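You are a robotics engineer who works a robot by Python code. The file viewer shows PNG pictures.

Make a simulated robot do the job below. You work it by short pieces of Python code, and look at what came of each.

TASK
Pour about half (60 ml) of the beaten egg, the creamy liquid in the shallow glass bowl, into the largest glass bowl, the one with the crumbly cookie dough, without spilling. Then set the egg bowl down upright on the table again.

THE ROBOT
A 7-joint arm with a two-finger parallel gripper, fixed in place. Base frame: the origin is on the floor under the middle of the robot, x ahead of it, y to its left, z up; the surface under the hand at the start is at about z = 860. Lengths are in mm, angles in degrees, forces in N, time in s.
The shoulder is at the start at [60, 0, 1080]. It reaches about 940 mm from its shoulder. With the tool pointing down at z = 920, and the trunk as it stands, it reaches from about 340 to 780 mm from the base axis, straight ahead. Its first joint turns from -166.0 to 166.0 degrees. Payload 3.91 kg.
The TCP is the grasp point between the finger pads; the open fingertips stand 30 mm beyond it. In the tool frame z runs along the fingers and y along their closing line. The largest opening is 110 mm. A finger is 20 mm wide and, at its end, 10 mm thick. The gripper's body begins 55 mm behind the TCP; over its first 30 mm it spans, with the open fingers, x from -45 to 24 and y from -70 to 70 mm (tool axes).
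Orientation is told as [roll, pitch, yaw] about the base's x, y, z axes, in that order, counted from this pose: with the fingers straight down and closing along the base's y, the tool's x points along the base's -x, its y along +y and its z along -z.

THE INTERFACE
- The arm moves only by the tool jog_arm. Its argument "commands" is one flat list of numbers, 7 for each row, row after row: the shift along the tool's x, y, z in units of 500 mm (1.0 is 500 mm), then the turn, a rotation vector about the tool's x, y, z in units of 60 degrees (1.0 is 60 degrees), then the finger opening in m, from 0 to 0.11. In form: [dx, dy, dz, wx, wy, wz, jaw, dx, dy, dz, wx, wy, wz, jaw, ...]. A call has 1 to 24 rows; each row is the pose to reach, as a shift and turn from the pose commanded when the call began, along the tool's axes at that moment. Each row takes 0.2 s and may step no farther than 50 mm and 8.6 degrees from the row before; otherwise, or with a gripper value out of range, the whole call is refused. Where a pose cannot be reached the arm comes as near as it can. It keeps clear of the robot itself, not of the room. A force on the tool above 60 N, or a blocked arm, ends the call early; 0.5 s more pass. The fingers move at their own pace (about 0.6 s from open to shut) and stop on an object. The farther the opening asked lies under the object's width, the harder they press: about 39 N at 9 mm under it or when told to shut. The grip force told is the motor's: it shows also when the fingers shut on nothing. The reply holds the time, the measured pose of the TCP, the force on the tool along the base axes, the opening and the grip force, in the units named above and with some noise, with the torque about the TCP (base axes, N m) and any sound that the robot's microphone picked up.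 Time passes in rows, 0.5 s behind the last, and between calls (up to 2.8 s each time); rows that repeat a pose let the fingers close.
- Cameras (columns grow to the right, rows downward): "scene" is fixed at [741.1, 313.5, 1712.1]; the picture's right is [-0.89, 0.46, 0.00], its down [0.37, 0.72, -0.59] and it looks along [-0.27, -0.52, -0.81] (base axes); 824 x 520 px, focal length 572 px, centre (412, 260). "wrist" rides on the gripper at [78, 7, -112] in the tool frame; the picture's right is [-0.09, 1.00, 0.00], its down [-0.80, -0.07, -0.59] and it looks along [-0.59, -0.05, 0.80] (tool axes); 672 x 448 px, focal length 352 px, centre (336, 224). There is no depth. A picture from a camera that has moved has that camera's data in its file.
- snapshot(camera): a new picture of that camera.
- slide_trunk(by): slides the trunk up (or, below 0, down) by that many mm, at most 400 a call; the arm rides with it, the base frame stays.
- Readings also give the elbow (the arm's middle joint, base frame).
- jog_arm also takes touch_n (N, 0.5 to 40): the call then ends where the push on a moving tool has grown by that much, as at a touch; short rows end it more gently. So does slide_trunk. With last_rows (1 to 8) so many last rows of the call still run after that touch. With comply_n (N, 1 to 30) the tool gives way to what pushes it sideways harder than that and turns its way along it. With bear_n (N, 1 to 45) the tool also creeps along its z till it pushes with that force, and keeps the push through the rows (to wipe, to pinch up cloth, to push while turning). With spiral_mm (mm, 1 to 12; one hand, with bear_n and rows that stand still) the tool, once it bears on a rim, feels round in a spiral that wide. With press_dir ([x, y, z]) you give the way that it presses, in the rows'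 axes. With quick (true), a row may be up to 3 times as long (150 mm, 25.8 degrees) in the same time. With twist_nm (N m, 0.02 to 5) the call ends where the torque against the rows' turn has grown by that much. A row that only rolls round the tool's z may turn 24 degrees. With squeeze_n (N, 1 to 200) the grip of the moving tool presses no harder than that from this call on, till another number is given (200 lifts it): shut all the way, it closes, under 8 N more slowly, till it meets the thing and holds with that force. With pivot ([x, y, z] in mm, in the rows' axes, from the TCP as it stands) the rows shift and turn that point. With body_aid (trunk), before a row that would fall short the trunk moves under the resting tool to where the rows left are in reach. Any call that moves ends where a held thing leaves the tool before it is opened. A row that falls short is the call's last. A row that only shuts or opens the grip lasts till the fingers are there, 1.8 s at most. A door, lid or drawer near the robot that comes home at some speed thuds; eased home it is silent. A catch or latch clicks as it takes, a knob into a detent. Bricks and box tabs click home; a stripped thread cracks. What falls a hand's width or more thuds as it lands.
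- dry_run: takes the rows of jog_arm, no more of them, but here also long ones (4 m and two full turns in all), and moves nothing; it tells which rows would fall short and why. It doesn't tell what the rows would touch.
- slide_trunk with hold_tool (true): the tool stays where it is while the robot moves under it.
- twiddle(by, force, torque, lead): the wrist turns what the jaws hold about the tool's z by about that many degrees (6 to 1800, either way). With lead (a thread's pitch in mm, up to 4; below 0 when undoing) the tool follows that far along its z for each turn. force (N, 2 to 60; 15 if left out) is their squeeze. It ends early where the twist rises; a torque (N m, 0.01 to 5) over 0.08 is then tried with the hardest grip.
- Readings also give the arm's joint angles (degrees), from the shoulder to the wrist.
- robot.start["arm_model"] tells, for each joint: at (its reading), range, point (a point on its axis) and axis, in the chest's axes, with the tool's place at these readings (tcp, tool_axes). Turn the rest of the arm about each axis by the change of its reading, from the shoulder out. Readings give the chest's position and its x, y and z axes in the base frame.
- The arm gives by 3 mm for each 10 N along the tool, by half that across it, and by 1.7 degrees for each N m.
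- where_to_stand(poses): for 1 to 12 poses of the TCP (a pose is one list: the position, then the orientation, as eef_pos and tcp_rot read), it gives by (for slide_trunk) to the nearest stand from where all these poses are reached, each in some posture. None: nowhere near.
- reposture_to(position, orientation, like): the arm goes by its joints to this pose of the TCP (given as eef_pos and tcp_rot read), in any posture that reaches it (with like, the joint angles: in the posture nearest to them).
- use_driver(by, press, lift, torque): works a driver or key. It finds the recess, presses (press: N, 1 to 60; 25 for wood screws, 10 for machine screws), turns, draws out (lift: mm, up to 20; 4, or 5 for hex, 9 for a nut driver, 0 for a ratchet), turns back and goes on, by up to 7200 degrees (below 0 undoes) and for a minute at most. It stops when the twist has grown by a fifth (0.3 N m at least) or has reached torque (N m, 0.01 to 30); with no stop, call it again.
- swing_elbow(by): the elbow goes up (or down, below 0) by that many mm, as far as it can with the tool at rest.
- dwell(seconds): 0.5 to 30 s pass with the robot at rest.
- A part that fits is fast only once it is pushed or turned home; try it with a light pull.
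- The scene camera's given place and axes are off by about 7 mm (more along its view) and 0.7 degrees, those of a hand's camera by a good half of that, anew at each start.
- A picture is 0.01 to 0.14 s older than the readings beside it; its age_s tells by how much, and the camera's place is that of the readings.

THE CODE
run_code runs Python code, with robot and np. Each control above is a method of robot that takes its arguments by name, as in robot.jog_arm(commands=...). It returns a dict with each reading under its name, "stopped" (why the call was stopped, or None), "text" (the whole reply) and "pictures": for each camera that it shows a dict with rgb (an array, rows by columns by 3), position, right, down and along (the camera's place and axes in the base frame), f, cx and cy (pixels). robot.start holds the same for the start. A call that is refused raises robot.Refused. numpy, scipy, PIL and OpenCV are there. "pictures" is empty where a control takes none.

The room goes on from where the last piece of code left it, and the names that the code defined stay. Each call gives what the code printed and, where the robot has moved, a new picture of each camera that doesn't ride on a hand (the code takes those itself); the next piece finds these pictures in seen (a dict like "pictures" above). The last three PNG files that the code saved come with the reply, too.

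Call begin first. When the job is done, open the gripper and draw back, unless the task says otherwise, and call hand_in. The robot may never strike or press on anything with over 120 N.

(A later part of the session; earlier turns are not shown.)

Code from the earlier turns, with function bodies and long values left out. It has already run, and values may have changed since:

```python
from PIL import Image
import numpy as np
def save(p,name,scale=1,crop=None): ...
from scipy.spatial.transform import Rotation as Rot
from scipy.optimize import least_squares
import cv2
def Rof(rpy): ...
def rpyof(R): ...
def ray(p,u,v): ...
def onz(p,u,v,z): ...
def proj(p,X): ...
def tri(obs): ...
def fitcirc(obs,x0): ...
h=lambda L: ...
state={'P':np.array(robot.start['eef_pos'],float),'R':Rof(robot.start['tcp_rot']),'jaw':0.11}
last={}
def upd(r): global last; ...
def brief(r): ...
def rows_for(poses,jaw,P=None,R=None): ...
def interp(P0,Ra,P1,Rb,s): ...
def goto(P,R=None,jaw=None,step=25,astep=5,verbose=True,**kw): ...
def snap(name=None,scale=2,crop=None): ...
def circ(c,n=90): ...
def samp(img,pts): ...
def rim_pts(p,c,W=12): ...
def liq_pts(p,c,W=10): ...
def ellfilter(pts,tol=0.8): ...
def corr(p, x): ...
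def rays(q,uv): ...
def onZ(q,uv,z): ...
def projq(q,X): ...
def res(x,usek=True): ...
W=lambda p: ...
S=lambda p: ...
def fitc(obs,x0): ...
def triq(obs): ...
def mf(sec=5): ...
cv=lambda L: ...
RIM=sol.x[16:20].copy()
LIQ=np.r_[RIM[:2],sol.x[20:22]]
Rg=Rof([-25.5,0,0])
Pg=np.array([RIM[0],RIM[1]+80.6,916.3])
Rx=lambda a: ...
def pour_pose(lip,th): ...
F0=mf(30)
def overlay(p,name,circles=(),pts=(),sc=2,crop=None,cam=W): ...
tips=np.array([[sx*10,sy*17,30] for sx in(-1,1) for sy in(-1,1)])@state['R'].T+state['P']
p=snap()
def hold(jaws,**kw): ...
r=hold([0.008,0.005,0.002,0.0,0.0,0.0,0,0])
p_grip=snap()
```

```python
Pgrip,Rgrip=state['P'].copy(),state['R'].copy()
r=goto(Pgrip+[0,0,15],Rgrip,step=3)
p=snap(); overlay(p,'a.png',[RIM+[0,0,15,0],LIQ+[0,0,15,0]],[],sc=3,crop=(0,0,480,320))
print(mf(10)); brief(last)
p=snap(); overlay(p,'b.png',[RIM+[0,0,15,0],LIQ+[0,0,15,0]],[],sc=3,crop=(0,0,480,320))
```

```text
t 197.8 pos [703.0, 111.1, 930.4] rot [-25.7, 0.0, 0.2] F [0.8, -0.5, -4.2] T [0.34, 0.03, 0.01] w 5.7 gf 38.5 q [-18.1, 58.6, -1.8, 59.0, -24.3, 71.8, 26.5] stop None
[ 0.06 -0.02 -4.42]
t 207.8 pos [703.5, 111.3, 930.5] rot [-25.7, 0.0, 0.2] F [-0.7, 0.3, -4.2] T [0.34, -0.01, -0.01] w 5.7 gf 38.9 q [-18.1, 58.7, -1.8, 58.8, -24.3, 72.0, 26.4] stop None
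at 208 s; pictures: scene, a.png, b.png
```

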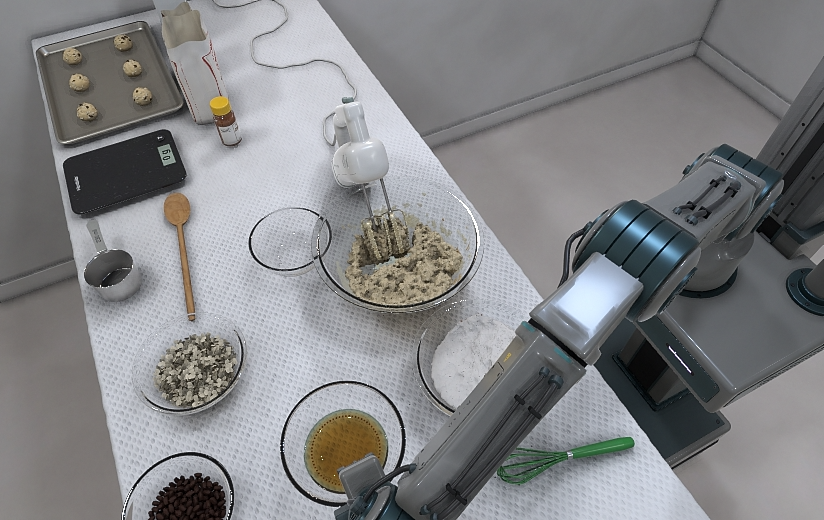

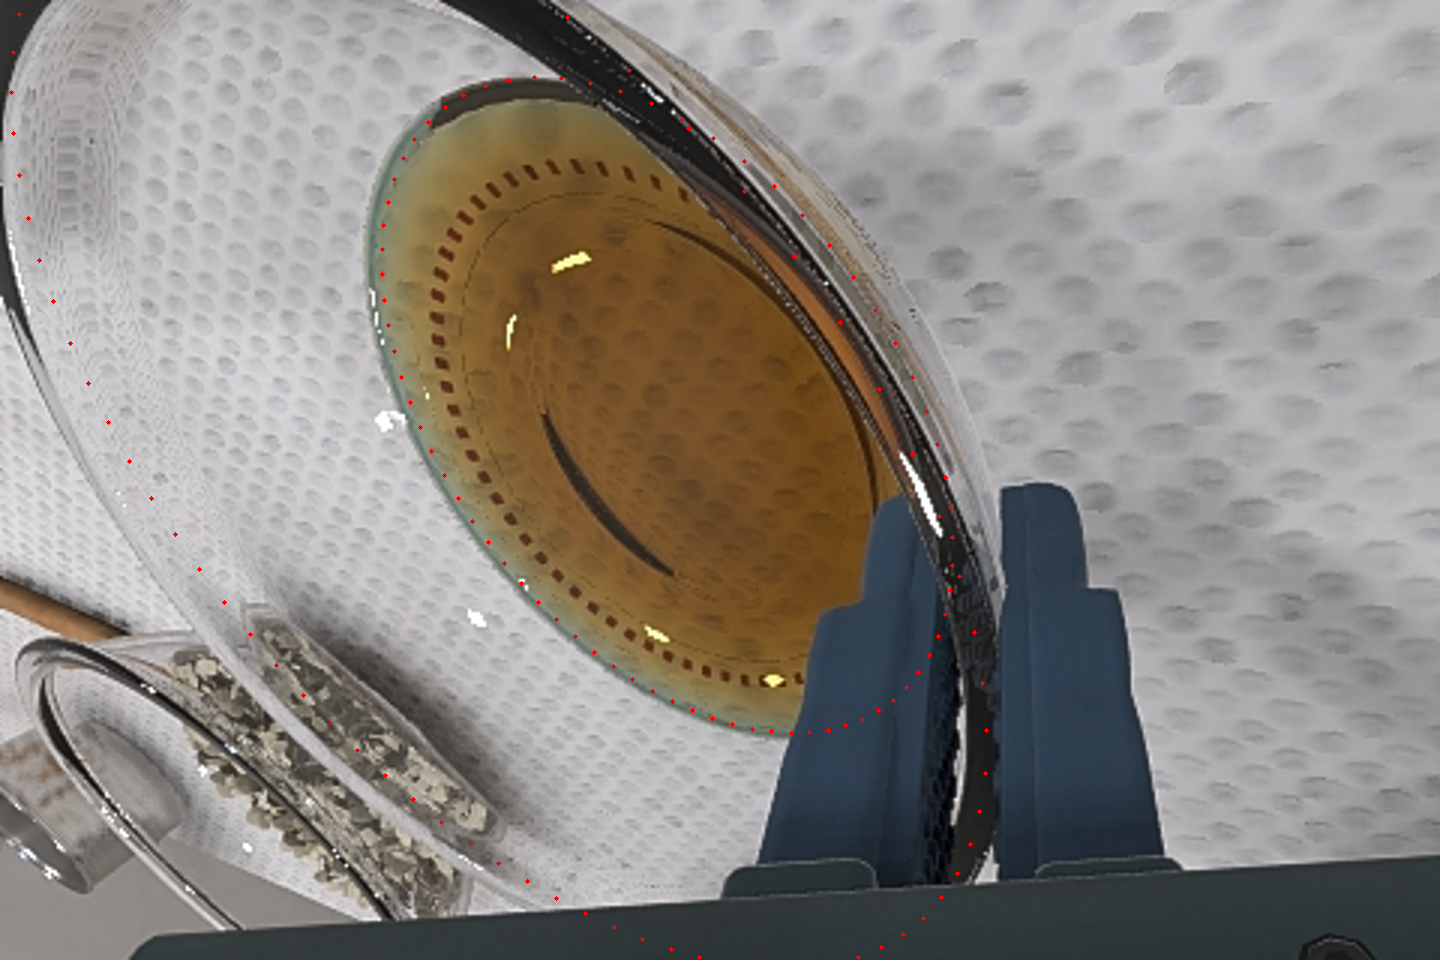

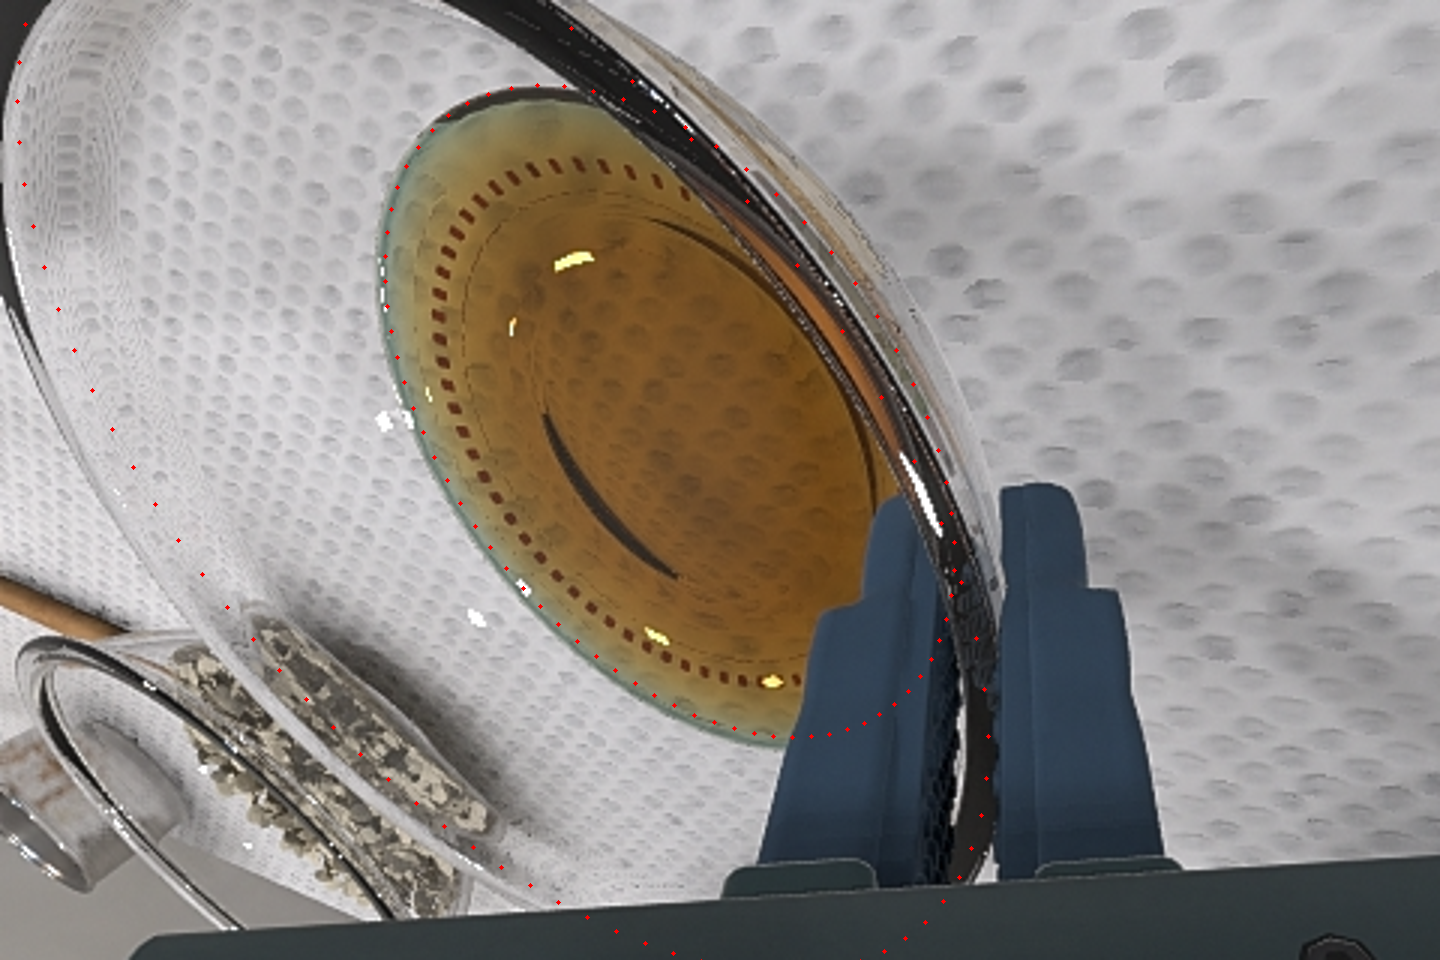

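```python
Wfull=[mf(30) for _ in range(3)]; print(Wfull)
p_h=snap('a.png',3,(0,0,480,320))
s_h=robot.snapshot(camera='scene')['pictures']['scene']
save(s_h,'b.png',6,(265,365,425,520))
brief(last)
```

```text
[array([-0.01,  0.02, -4.4 ]), array([-0.02,  0.02, -4.43]), array([ 0.  ,  0.02, -4.43])]
t 297.8 pos [703.5, 111.3, 930.5] rot [-25.7, 0.0, 0.2] F [0.2, -0.4, -4.4] T [0.36, 0.02, 0.02] w 5.7 gf 39.2 q [-18.1, 58.7, -1.8, 58.8, -24.3, 72.0, 26.4] stop None
at 298 s; pictures: scene, a.png, b.png
```

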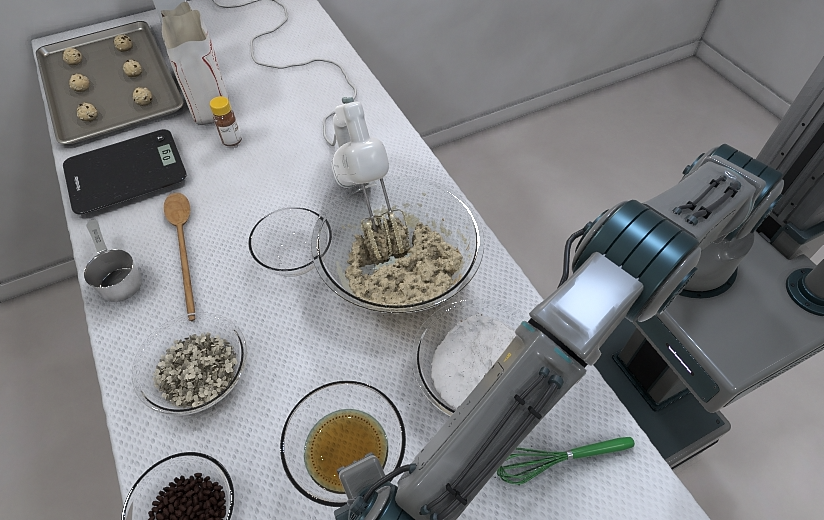

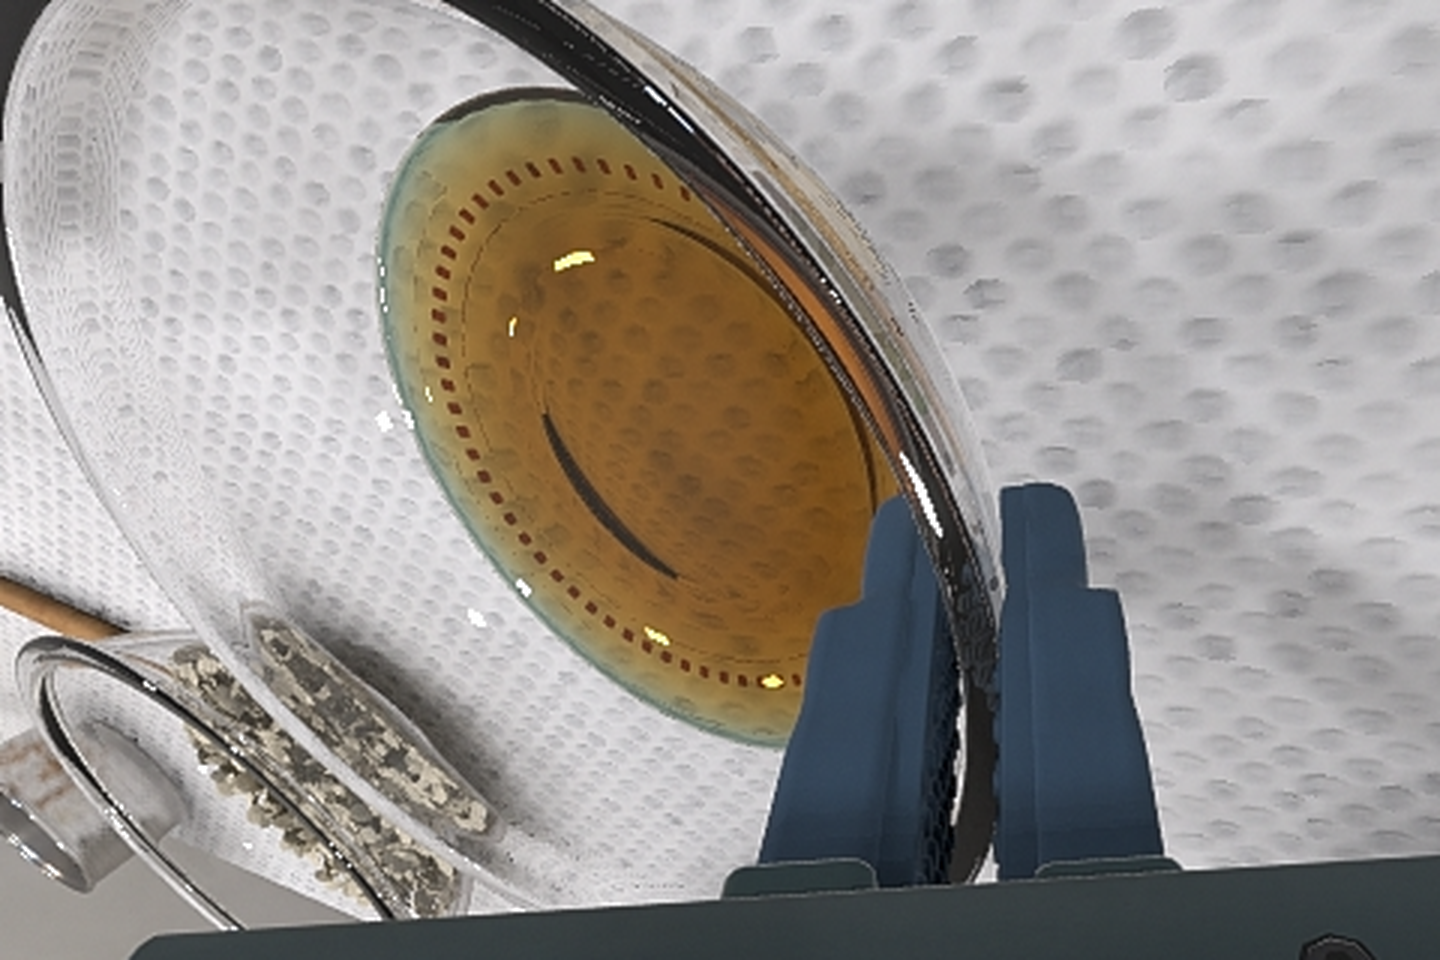

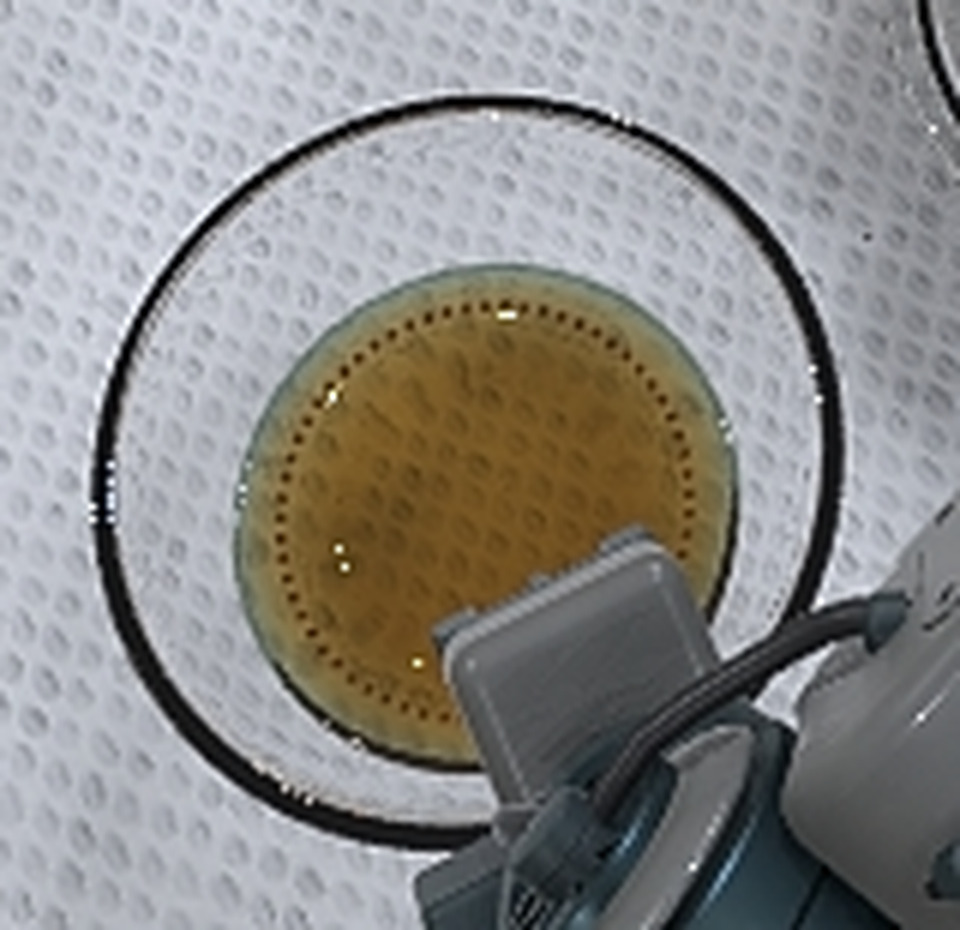

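```python
sp=ellfilter(rim_pts(s_h,RIM+[1,0,18,0],W=14)); 
sp=np.array([u for u in sp if not (u[0]>330 and u[1]>455)]); print(len(sp))
wp=np.array([(8,350),(50,442),(100,522),(150,592),(200,655),(300,757),(400,832),(490,887),(1000,760),(993,820),(976,875)])/3
qs_,qw_=S(s_h),W(p_h)
def rs(x):
    Rb=Rot.from_euler('xy',x[3:5],degrees=True).as_matrix(); n=Rb[:,2]; out=[]
    for q,pts,wt in((qs_,sp,1),(qw_,wp,2)):
        d=rays(q,pts); t=((x[:3]-q['position'])@n)/(d@n); X=q['position']+d*t[:,None]
        out.append((np.linalg.norm(X-x[:3],axis=1)-RIM[3])*wt)
    return np.concatenate(out)
f=least_squares(rs,np.r_[RIM[:3]+[0,0,18],0,0],loss='soft_l1'); print(f.x.round(2),np.abs(f.fun).mean(),f.fun[-11:].round(1))
Rb=Rot.from_euler('xy',f.x[3:5],degrees=True).as_matrix(); Cb=f.x[:3]
B_R=p_h['R'].T@Rb; B_C=p_h['R'].T@(Cb-p_h['P']); print(B_C)
# inner profile (z relative to rim top)
def vol_model(zb):
    pz=np.array([zb,867,870,876,880.7,888,894,900,906,912,919.1])-919.1
    pr=np.array([39,44,48.8,55,59.2,64.6,68.7,72.1,75.2,77.8,79.8])
    g=np.arange(-82,82,1.0)+.5; zz=np.arange(pz[0],0,0.5)+.25
    X,Y,Z=np.meshgrid(g,g,zz,indexing='ij'); m=np.hypot(X,Y)<np.interp(Z,pz,pr)
    return np.stack([X[m],Y[m],Z[m]],1),0.5e-3
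VP,dv=vol_model(865.5)
print('V0',(VP[:,2]<880.7-919.1).sum()*dv)
for th in range(36,62,2):
    Rr=Rx(th); hz=VP@Rr[2]; lip=Rr[2]@np.array([0,-79.8,0])
    print(th,[round((hz<lip+hd).sum()*dv) for hd in (0,1,2,3)])
```

```text
71
[ 7.0202e+02  3.2370e+01  9.3634e+02 -5.4300e+00  3.2000e-01] 0.4473738802949135 [ 0.2  0.7 -0.5 -0.5  0.9  2.5 -0.2 -1.  -5.5 -3.4 -0.4]
[  1.75617444 -73.65267175  28.96849923]
V0 125.21000000000001
36 [84, 93, 101, 110]
38 [71, 79, 87, 95]
40 [59, 66, 74, 82]
42 [49, 56, 62, 70]
44 [40, 46, 52, 59]
46 [32, 38, 44, 50]
48 [26, 30, 36, 41]
50 [20, 24, 29, 34]
52 [15, 19, 23, 28]
54 [10, 14, 18, 22]
56 [7, 10, 13, 17]
58 [4, 7, 10, 13]
60 [3, 5, 7, 10]
at 298 s; pictures: none, as the robot has not moved
```

```python
cmd={'P':state['P'].copy(),'R':state['R'].copy()}
LIPT=B_C+B_R@np.array([0,-81.5,0])   # lip in tool frame
R_lev=Rx(4.8)@Rof([-25.7,0,0])       # tool pose with the bowl level
def lip_pose(lip,th):
    R=Rx(th)@R_lev; return np.array(lip,float)-R@LIPT,R
def run(poses,**kw):
    r=upd(robot.jog_arm(commands=rows_for(poses,state['jaw'],cmd['P'],cmd['R']),**kw))
    if r['stopped']: print('STOPPED',r['text']); cmd['P'],cmd['R']=state['P'].copy(),state['R'].copy()
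    else: cmd['P'],cmd['R']=np.array(poses[-1][0]).copy(),poses[-1][1].copy()
    if 'sound' in r['text'] or 'heard' in r['text']: print(r['text'])
    return r
mj=lambda n:(lambda s:10*s**3-15*s**4+6*s**5)(np.arange(1,n+1)/n)
cur={'lip':cmd['P']+cmd['R']@LIPT,'th':-4.8}
def lipmove(lip,th,n=24,**kw):
    l0,t0=cur['lip'].copy(),cur['th']; lip=l0 if lip is None else np.array(lip,float)
    r=run([lip_pose(l0+(lip-l0)*s,t0+(th-t0)*s) for s in mj(n)],**kw)
    cur['lip'],cur['th']=lip,th
    return r
def status():
    print('t',last['t'],'lip',(state['P']+state['R']@LIPT).round(1),'tilt %.1f'%(last['tcp_rot'][0]+20.9),'rot',last['tcp_rot'],'F',last['wrist_force'],'T',last['torque'],'w',last['grip_width'],'q',last['joint angles'],last['stopped'])
print(cur)
lipmove([cur['lip'][0],cur['lip'][1],1065],0); status()
lipmove([600,-130,1065],0); status()
lipmove([495,-205,1065],0); status()
print(mf(5))
p=snap('a.png')
```

```text
{'lip': array([702.06209489, -48.76890403, 944.05161075]), 'th': -4.8}
t 303.4 lip [ 700.5  -50.  1065.3] tilt -0.3 rot [-21.2, -0.2, 0.0] F [-0.2, -0.1, -5.0] T [0.33, 0.01, 0.02] w 5.9 q [-14.8, 50.6, 2.8, 51.7, -22.5, 84.4, 20.2] None
t 308.3 lip [ 598.7 -130.1 1063.7] tilt -0.3 rot [-21.2, -0.3, 0.0] F [-0.6, -0.2, -4.1] T [0.36, 0.0, 0.02] w 5.9 q [-10.0, 30.4, 1.2, 88.2, -23.2, 67.2, 21.2] None
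t 313.2 lip [ 492.9 -205.6 1064.1] tilt -0.3 rot [-21.2, -0.3, 0.0] F [-0.2, 0.5, -3.9] T [0.36, 0.0, -0.02] w 5.9 q [-5.2, 14.9, -1.6, 112.6, -25.0, 56.4, 18.4] None
[ 0.03  0.06 -4.53]
at 318 s; pictures: scene, a.png
```

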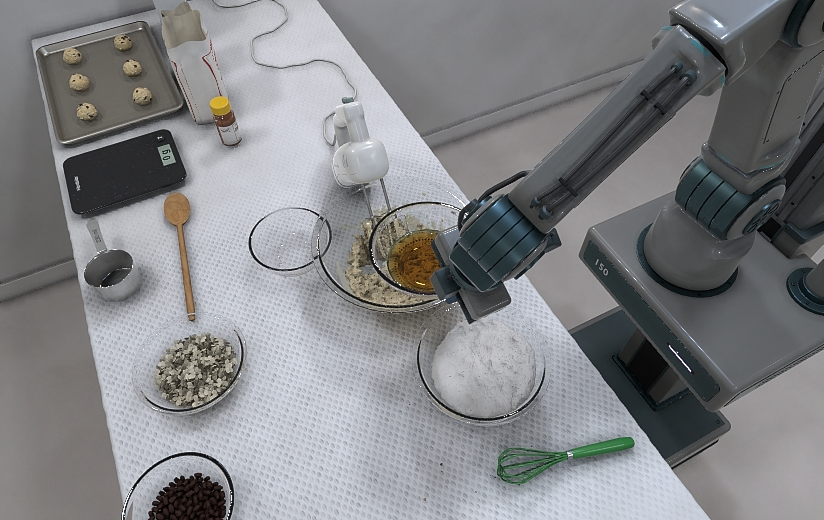

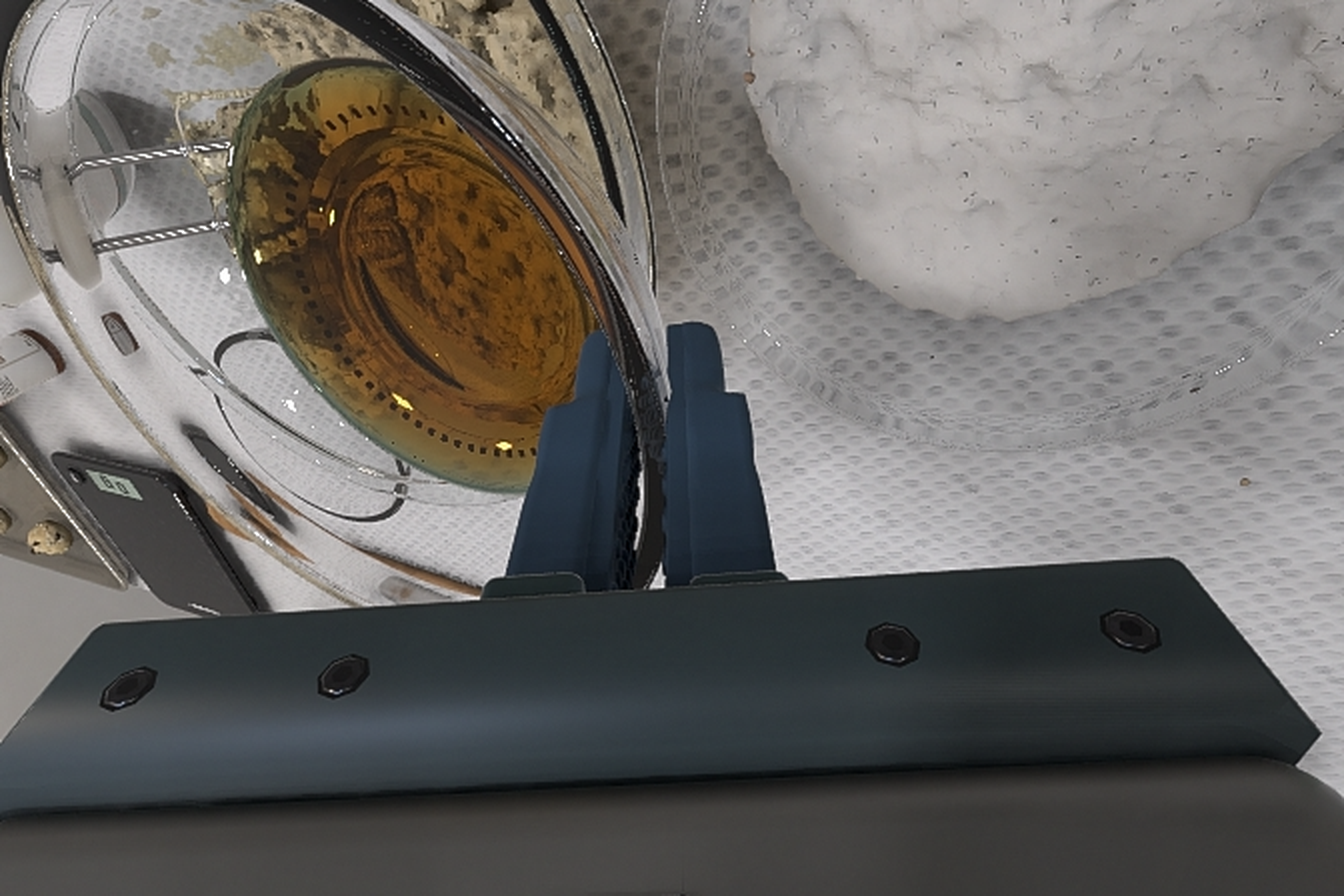

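```python
p_lev_full=p
def ssnap(name=None,sc=5,crop=(300,150,520,340)):
    s=robot.snapshot(camera='scene')['pictures']['scene']
    if name: save(s,name,sc,crop)
    return s
lipmove([495,-207,1008],20); status()
print(mf(30))
p20=snap('a.png'); s20=ssnap('b.png')
```

```text
t 323.1 lip [ 492.3 -207.9 1008.8] tilt 19.7 rot [-1.2, -0.2, 0.0] F [0.6, 0.2, -3.4] T [0.32, 0.0, 0.02] w 5.9 q [7.6, 14.2, 0.7, 111.3, -1.6, 54.2, -5.8] None
[-0.02  0.04 -4.41]
at 353 s; pictures: scene, a.png, b.png
```

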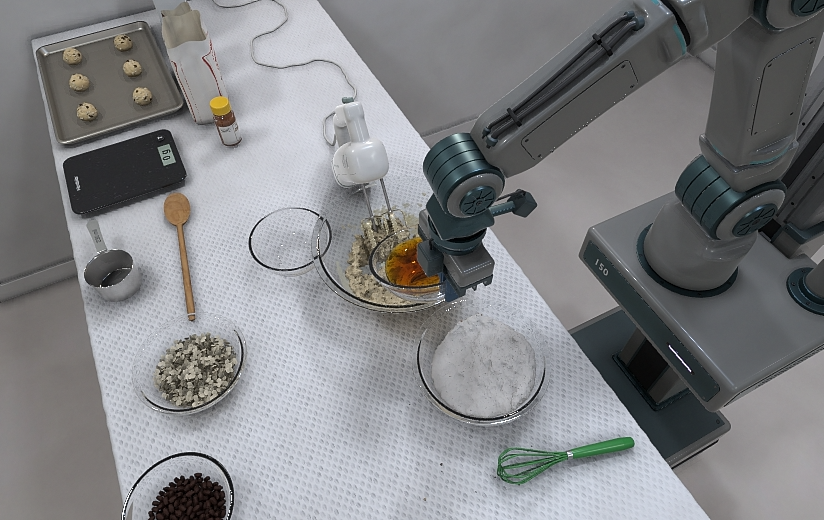

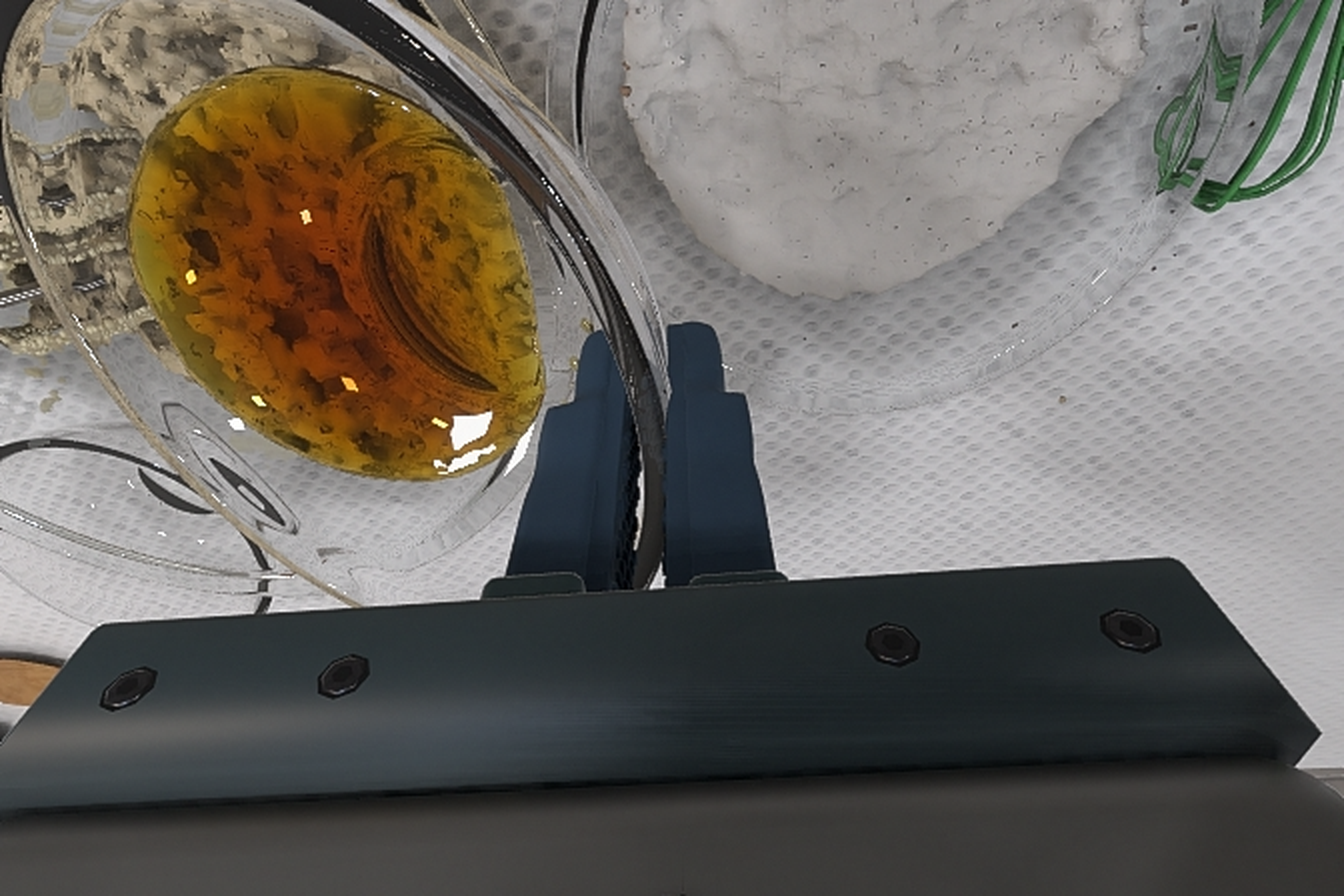

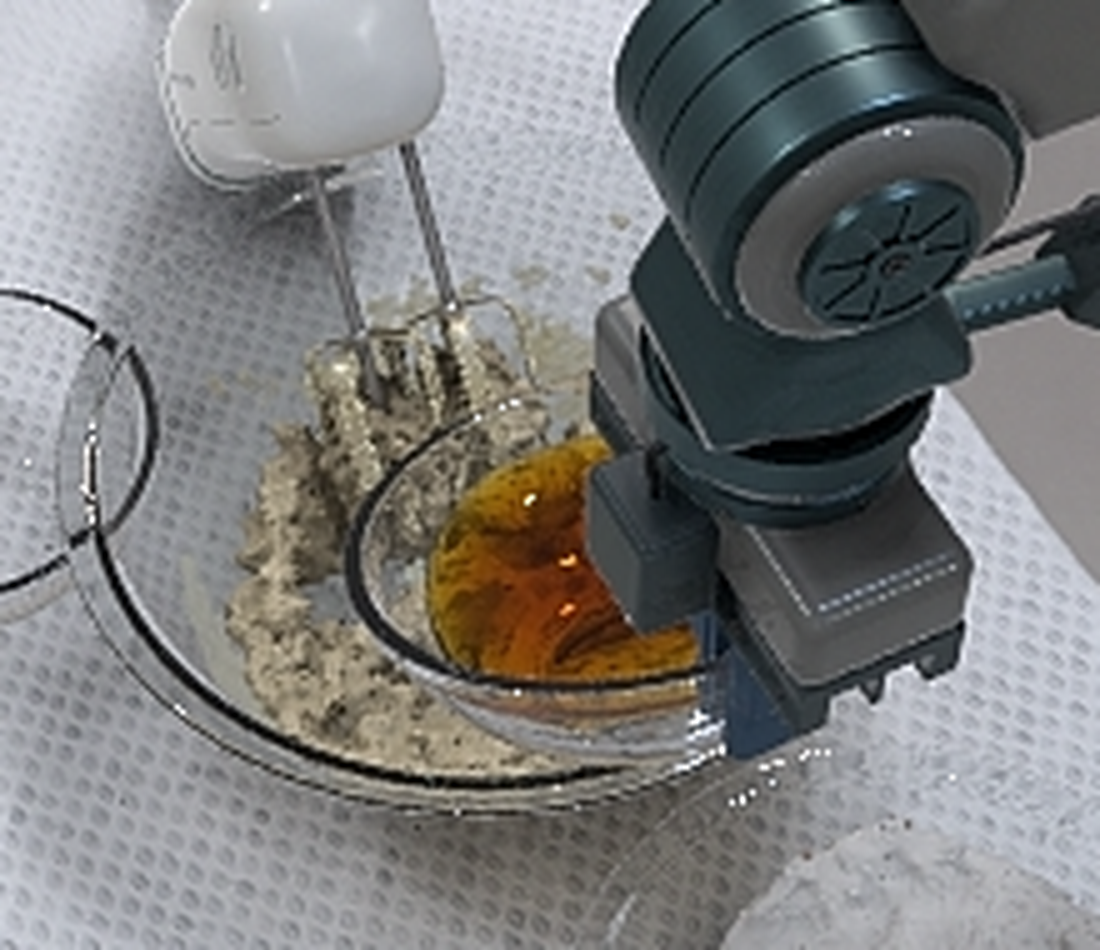

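```python
lipmove([495,-205,992],29); status()
print(mf(8))
p29=snap('a.png',3,(0,0,400,300)); s29=ssnap('b.png')
```

```text
t 358.4 lip [ 493.4 -206.1  990.3] tilt 28.8 rot [7.9, -0.2, -0.2] F [-0.6, 0.4, -4.4] T [0.29, 0.0, 0.03] w 5.9 q [13.5, 14.8, 1.6, 109.7, 8.6, 57.3, -16.6] None
[ 0.    0.14 -4.42]
at 367 s; pictures: scene, a.png, b.png
```

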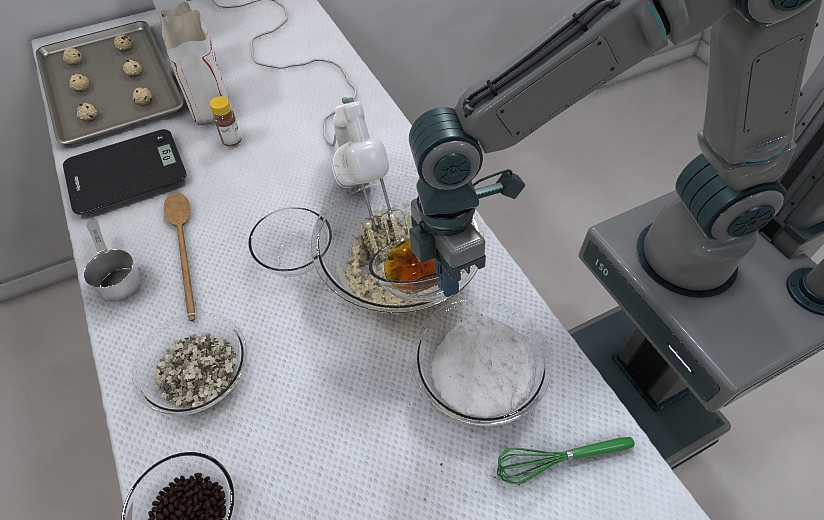

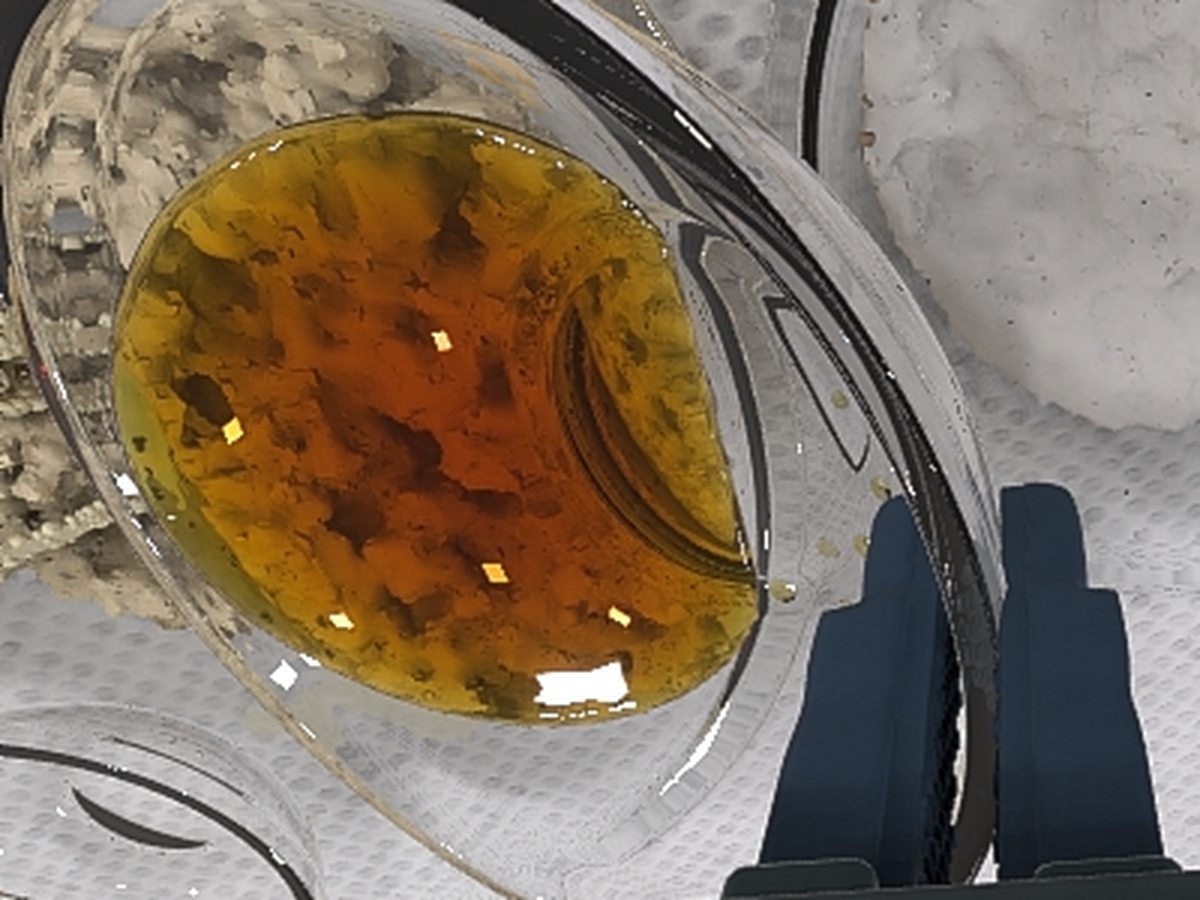

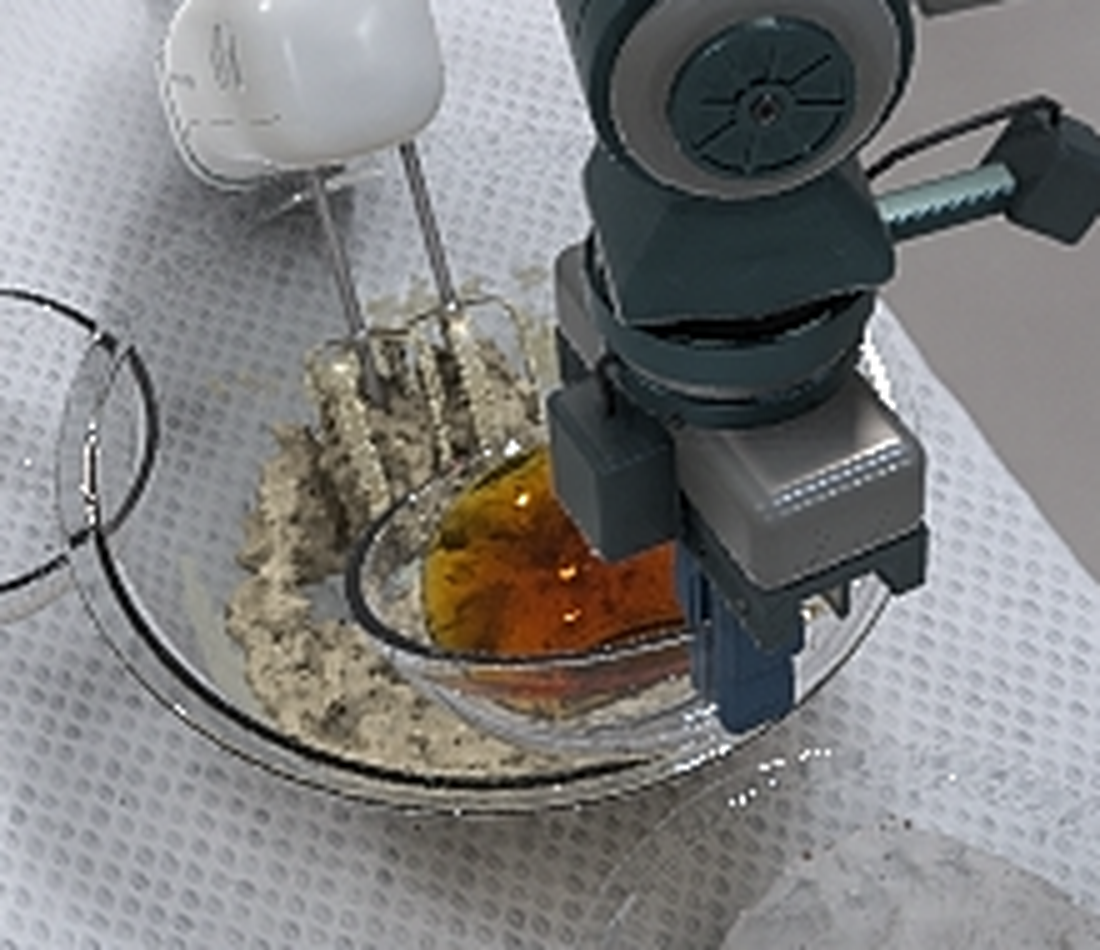

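```python
def montage(ps,name,crop,sc,cols=3):
    ims=[Image.fromarray(np.asarray(p['rgb']).astype(np.uint8)).crop(crop) for p in ps]
    w_,h_=int(ims[0].width*sc),int(ims[0].height*sc); rows=(len(ims)+cols-1)//cols
    M=Image.new('RGB',(w_*cols,h_*rows))
    for i,im in enumerate(ims): M.paste(im.resize((w_,h_),Image.LANCZOS),((i%cols)*w_,(i//cols)*h_))
    M.save(name)
lipmove([495,-205,988],36,n=12); status()
ps=[snap()]; ss=[ssnap()]
for sec in (0.5,1,2,4,10):
    print(sec,mf(sec),last['t']); ps.append(snap()); ss.append(ssnap())
montage(ps,'a.png',(0,0,300,280),1.8); montage(ss,'b.png',(330,190,470,320),3.8)
```

```text
t 369.4 lip [ 493.2 -206.   988.4] tilt 35.6 rot [14.7, -0.1, -0.1] F [0.2, 0.4, -5.5] T [0.22, -0.01, -0.02] w 5.9 q [18.1, 15.4, 1.9, 107.4, 15.6, 62.2, -24.0] None
0.5 [ 0.04  0.32 -4.18] 370.8
1 [-0.42 -0.14 -4.14] 372.8
2 [ 0.1   0.11 -3.86] 375.8
4 [ 0.03 -0.06 -4.2 ] 380.8
10 [ 0.05  0.01 -4.06] 391.7
at 392 s; pictures: scene, a.png, b.png
```

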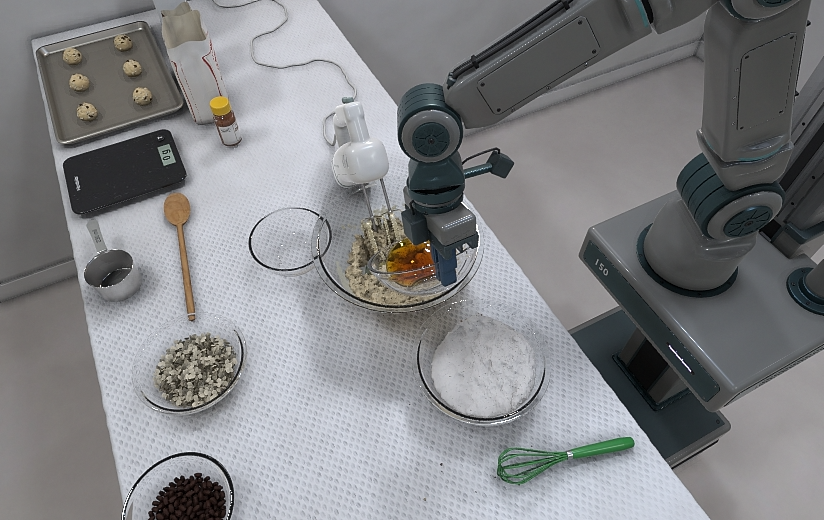

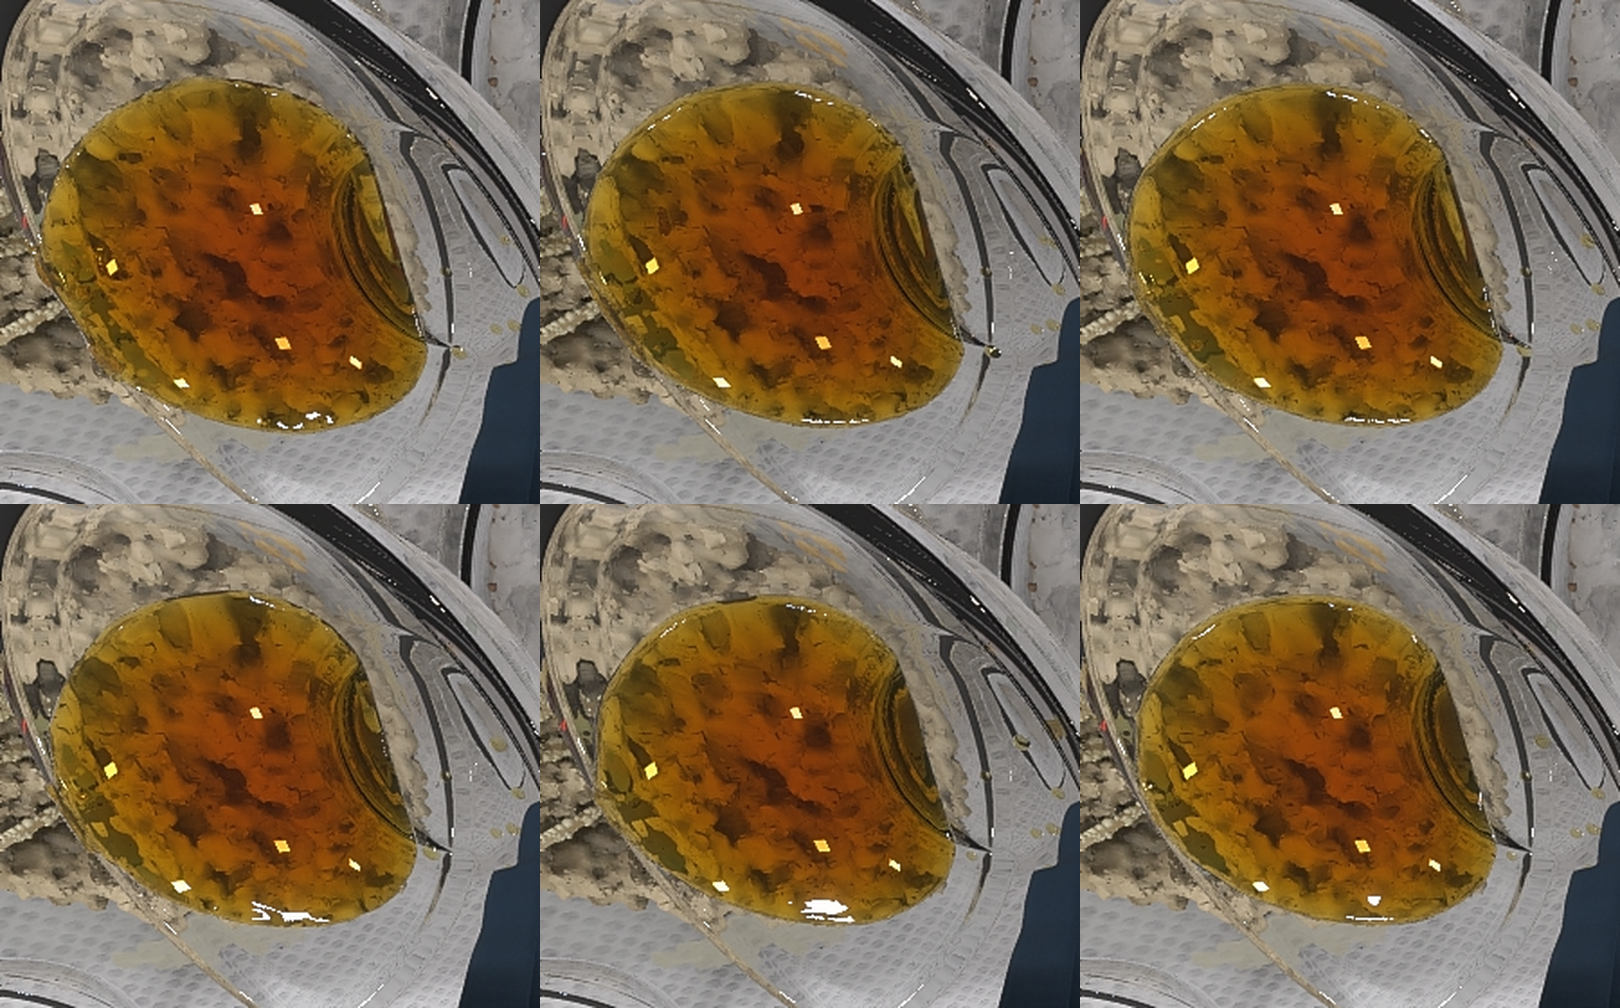

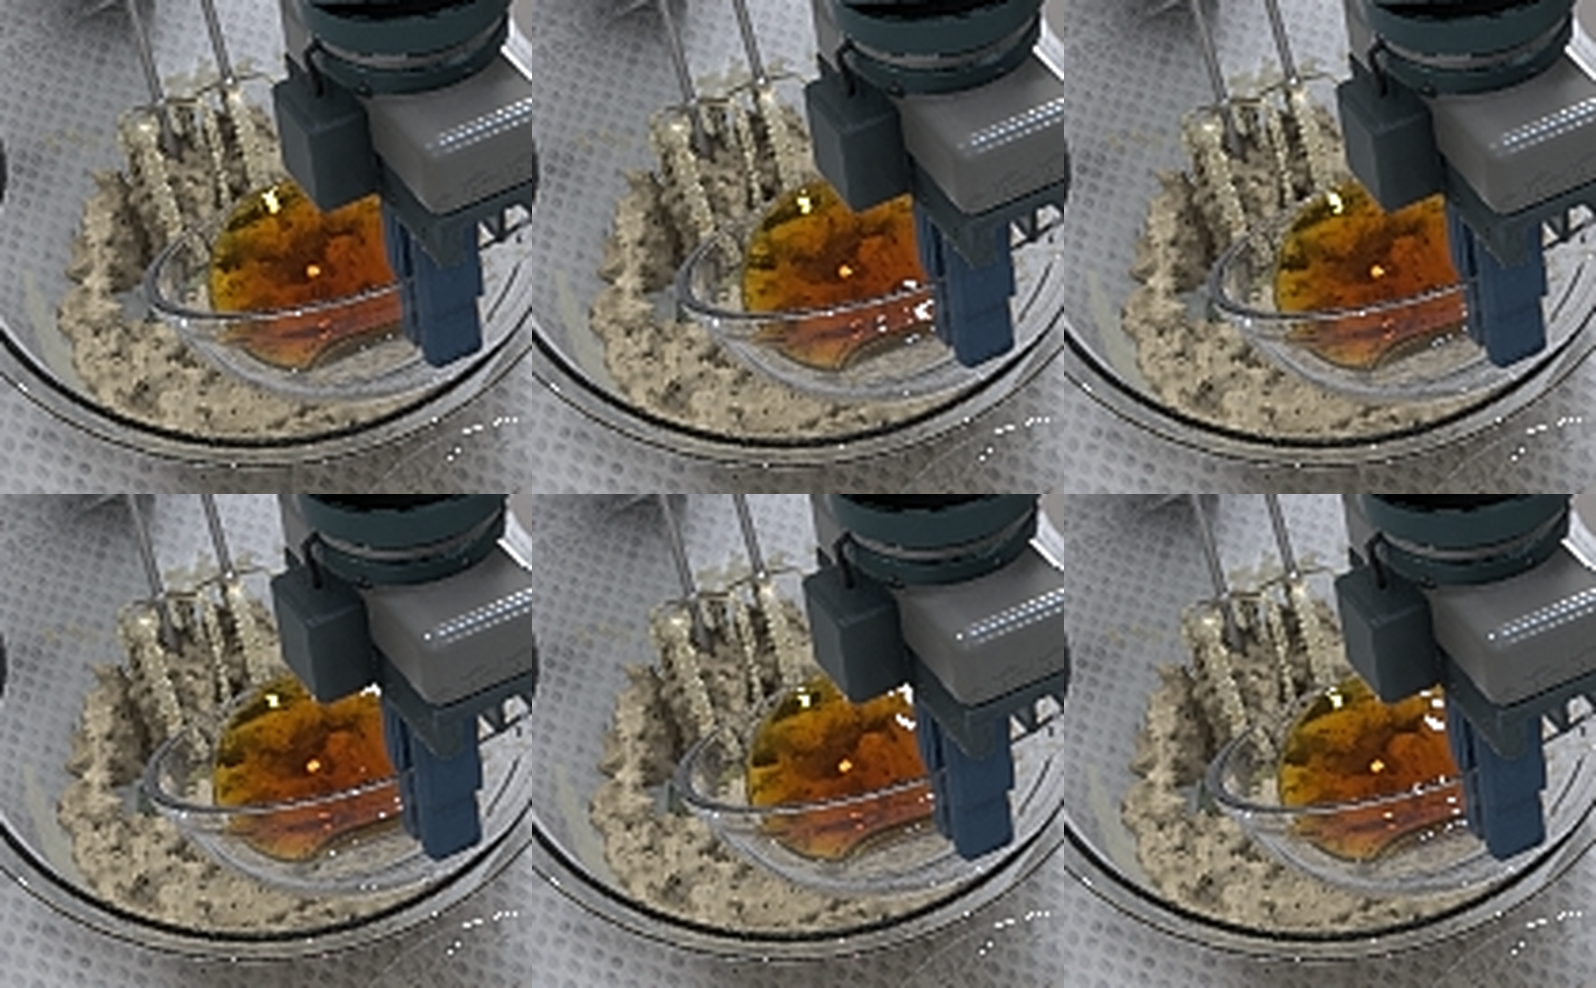

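```python
for _ in range(2): print(mf(30))
status(); p36=snap('a.png',3,(0,0,400,300)); s36=ssnap('b.png')
```

```text
[ 0.02 -0.05 -4.04]
[-0.02  0.04 -4.01]
t 451.7 lip [ 491.5 -206.9  986.1] tilt 36.1 rot [15.2, -0.2, -0.2] F [0.7, -0.3, -4.7] T [0.21, -0.01, -0.02] w 5.8 q [18.3, 15.5, 1.9, 107.3, 15.9, 62.4, -24.4] None
at 452 s; pictures: scene, a.png, b.png
```

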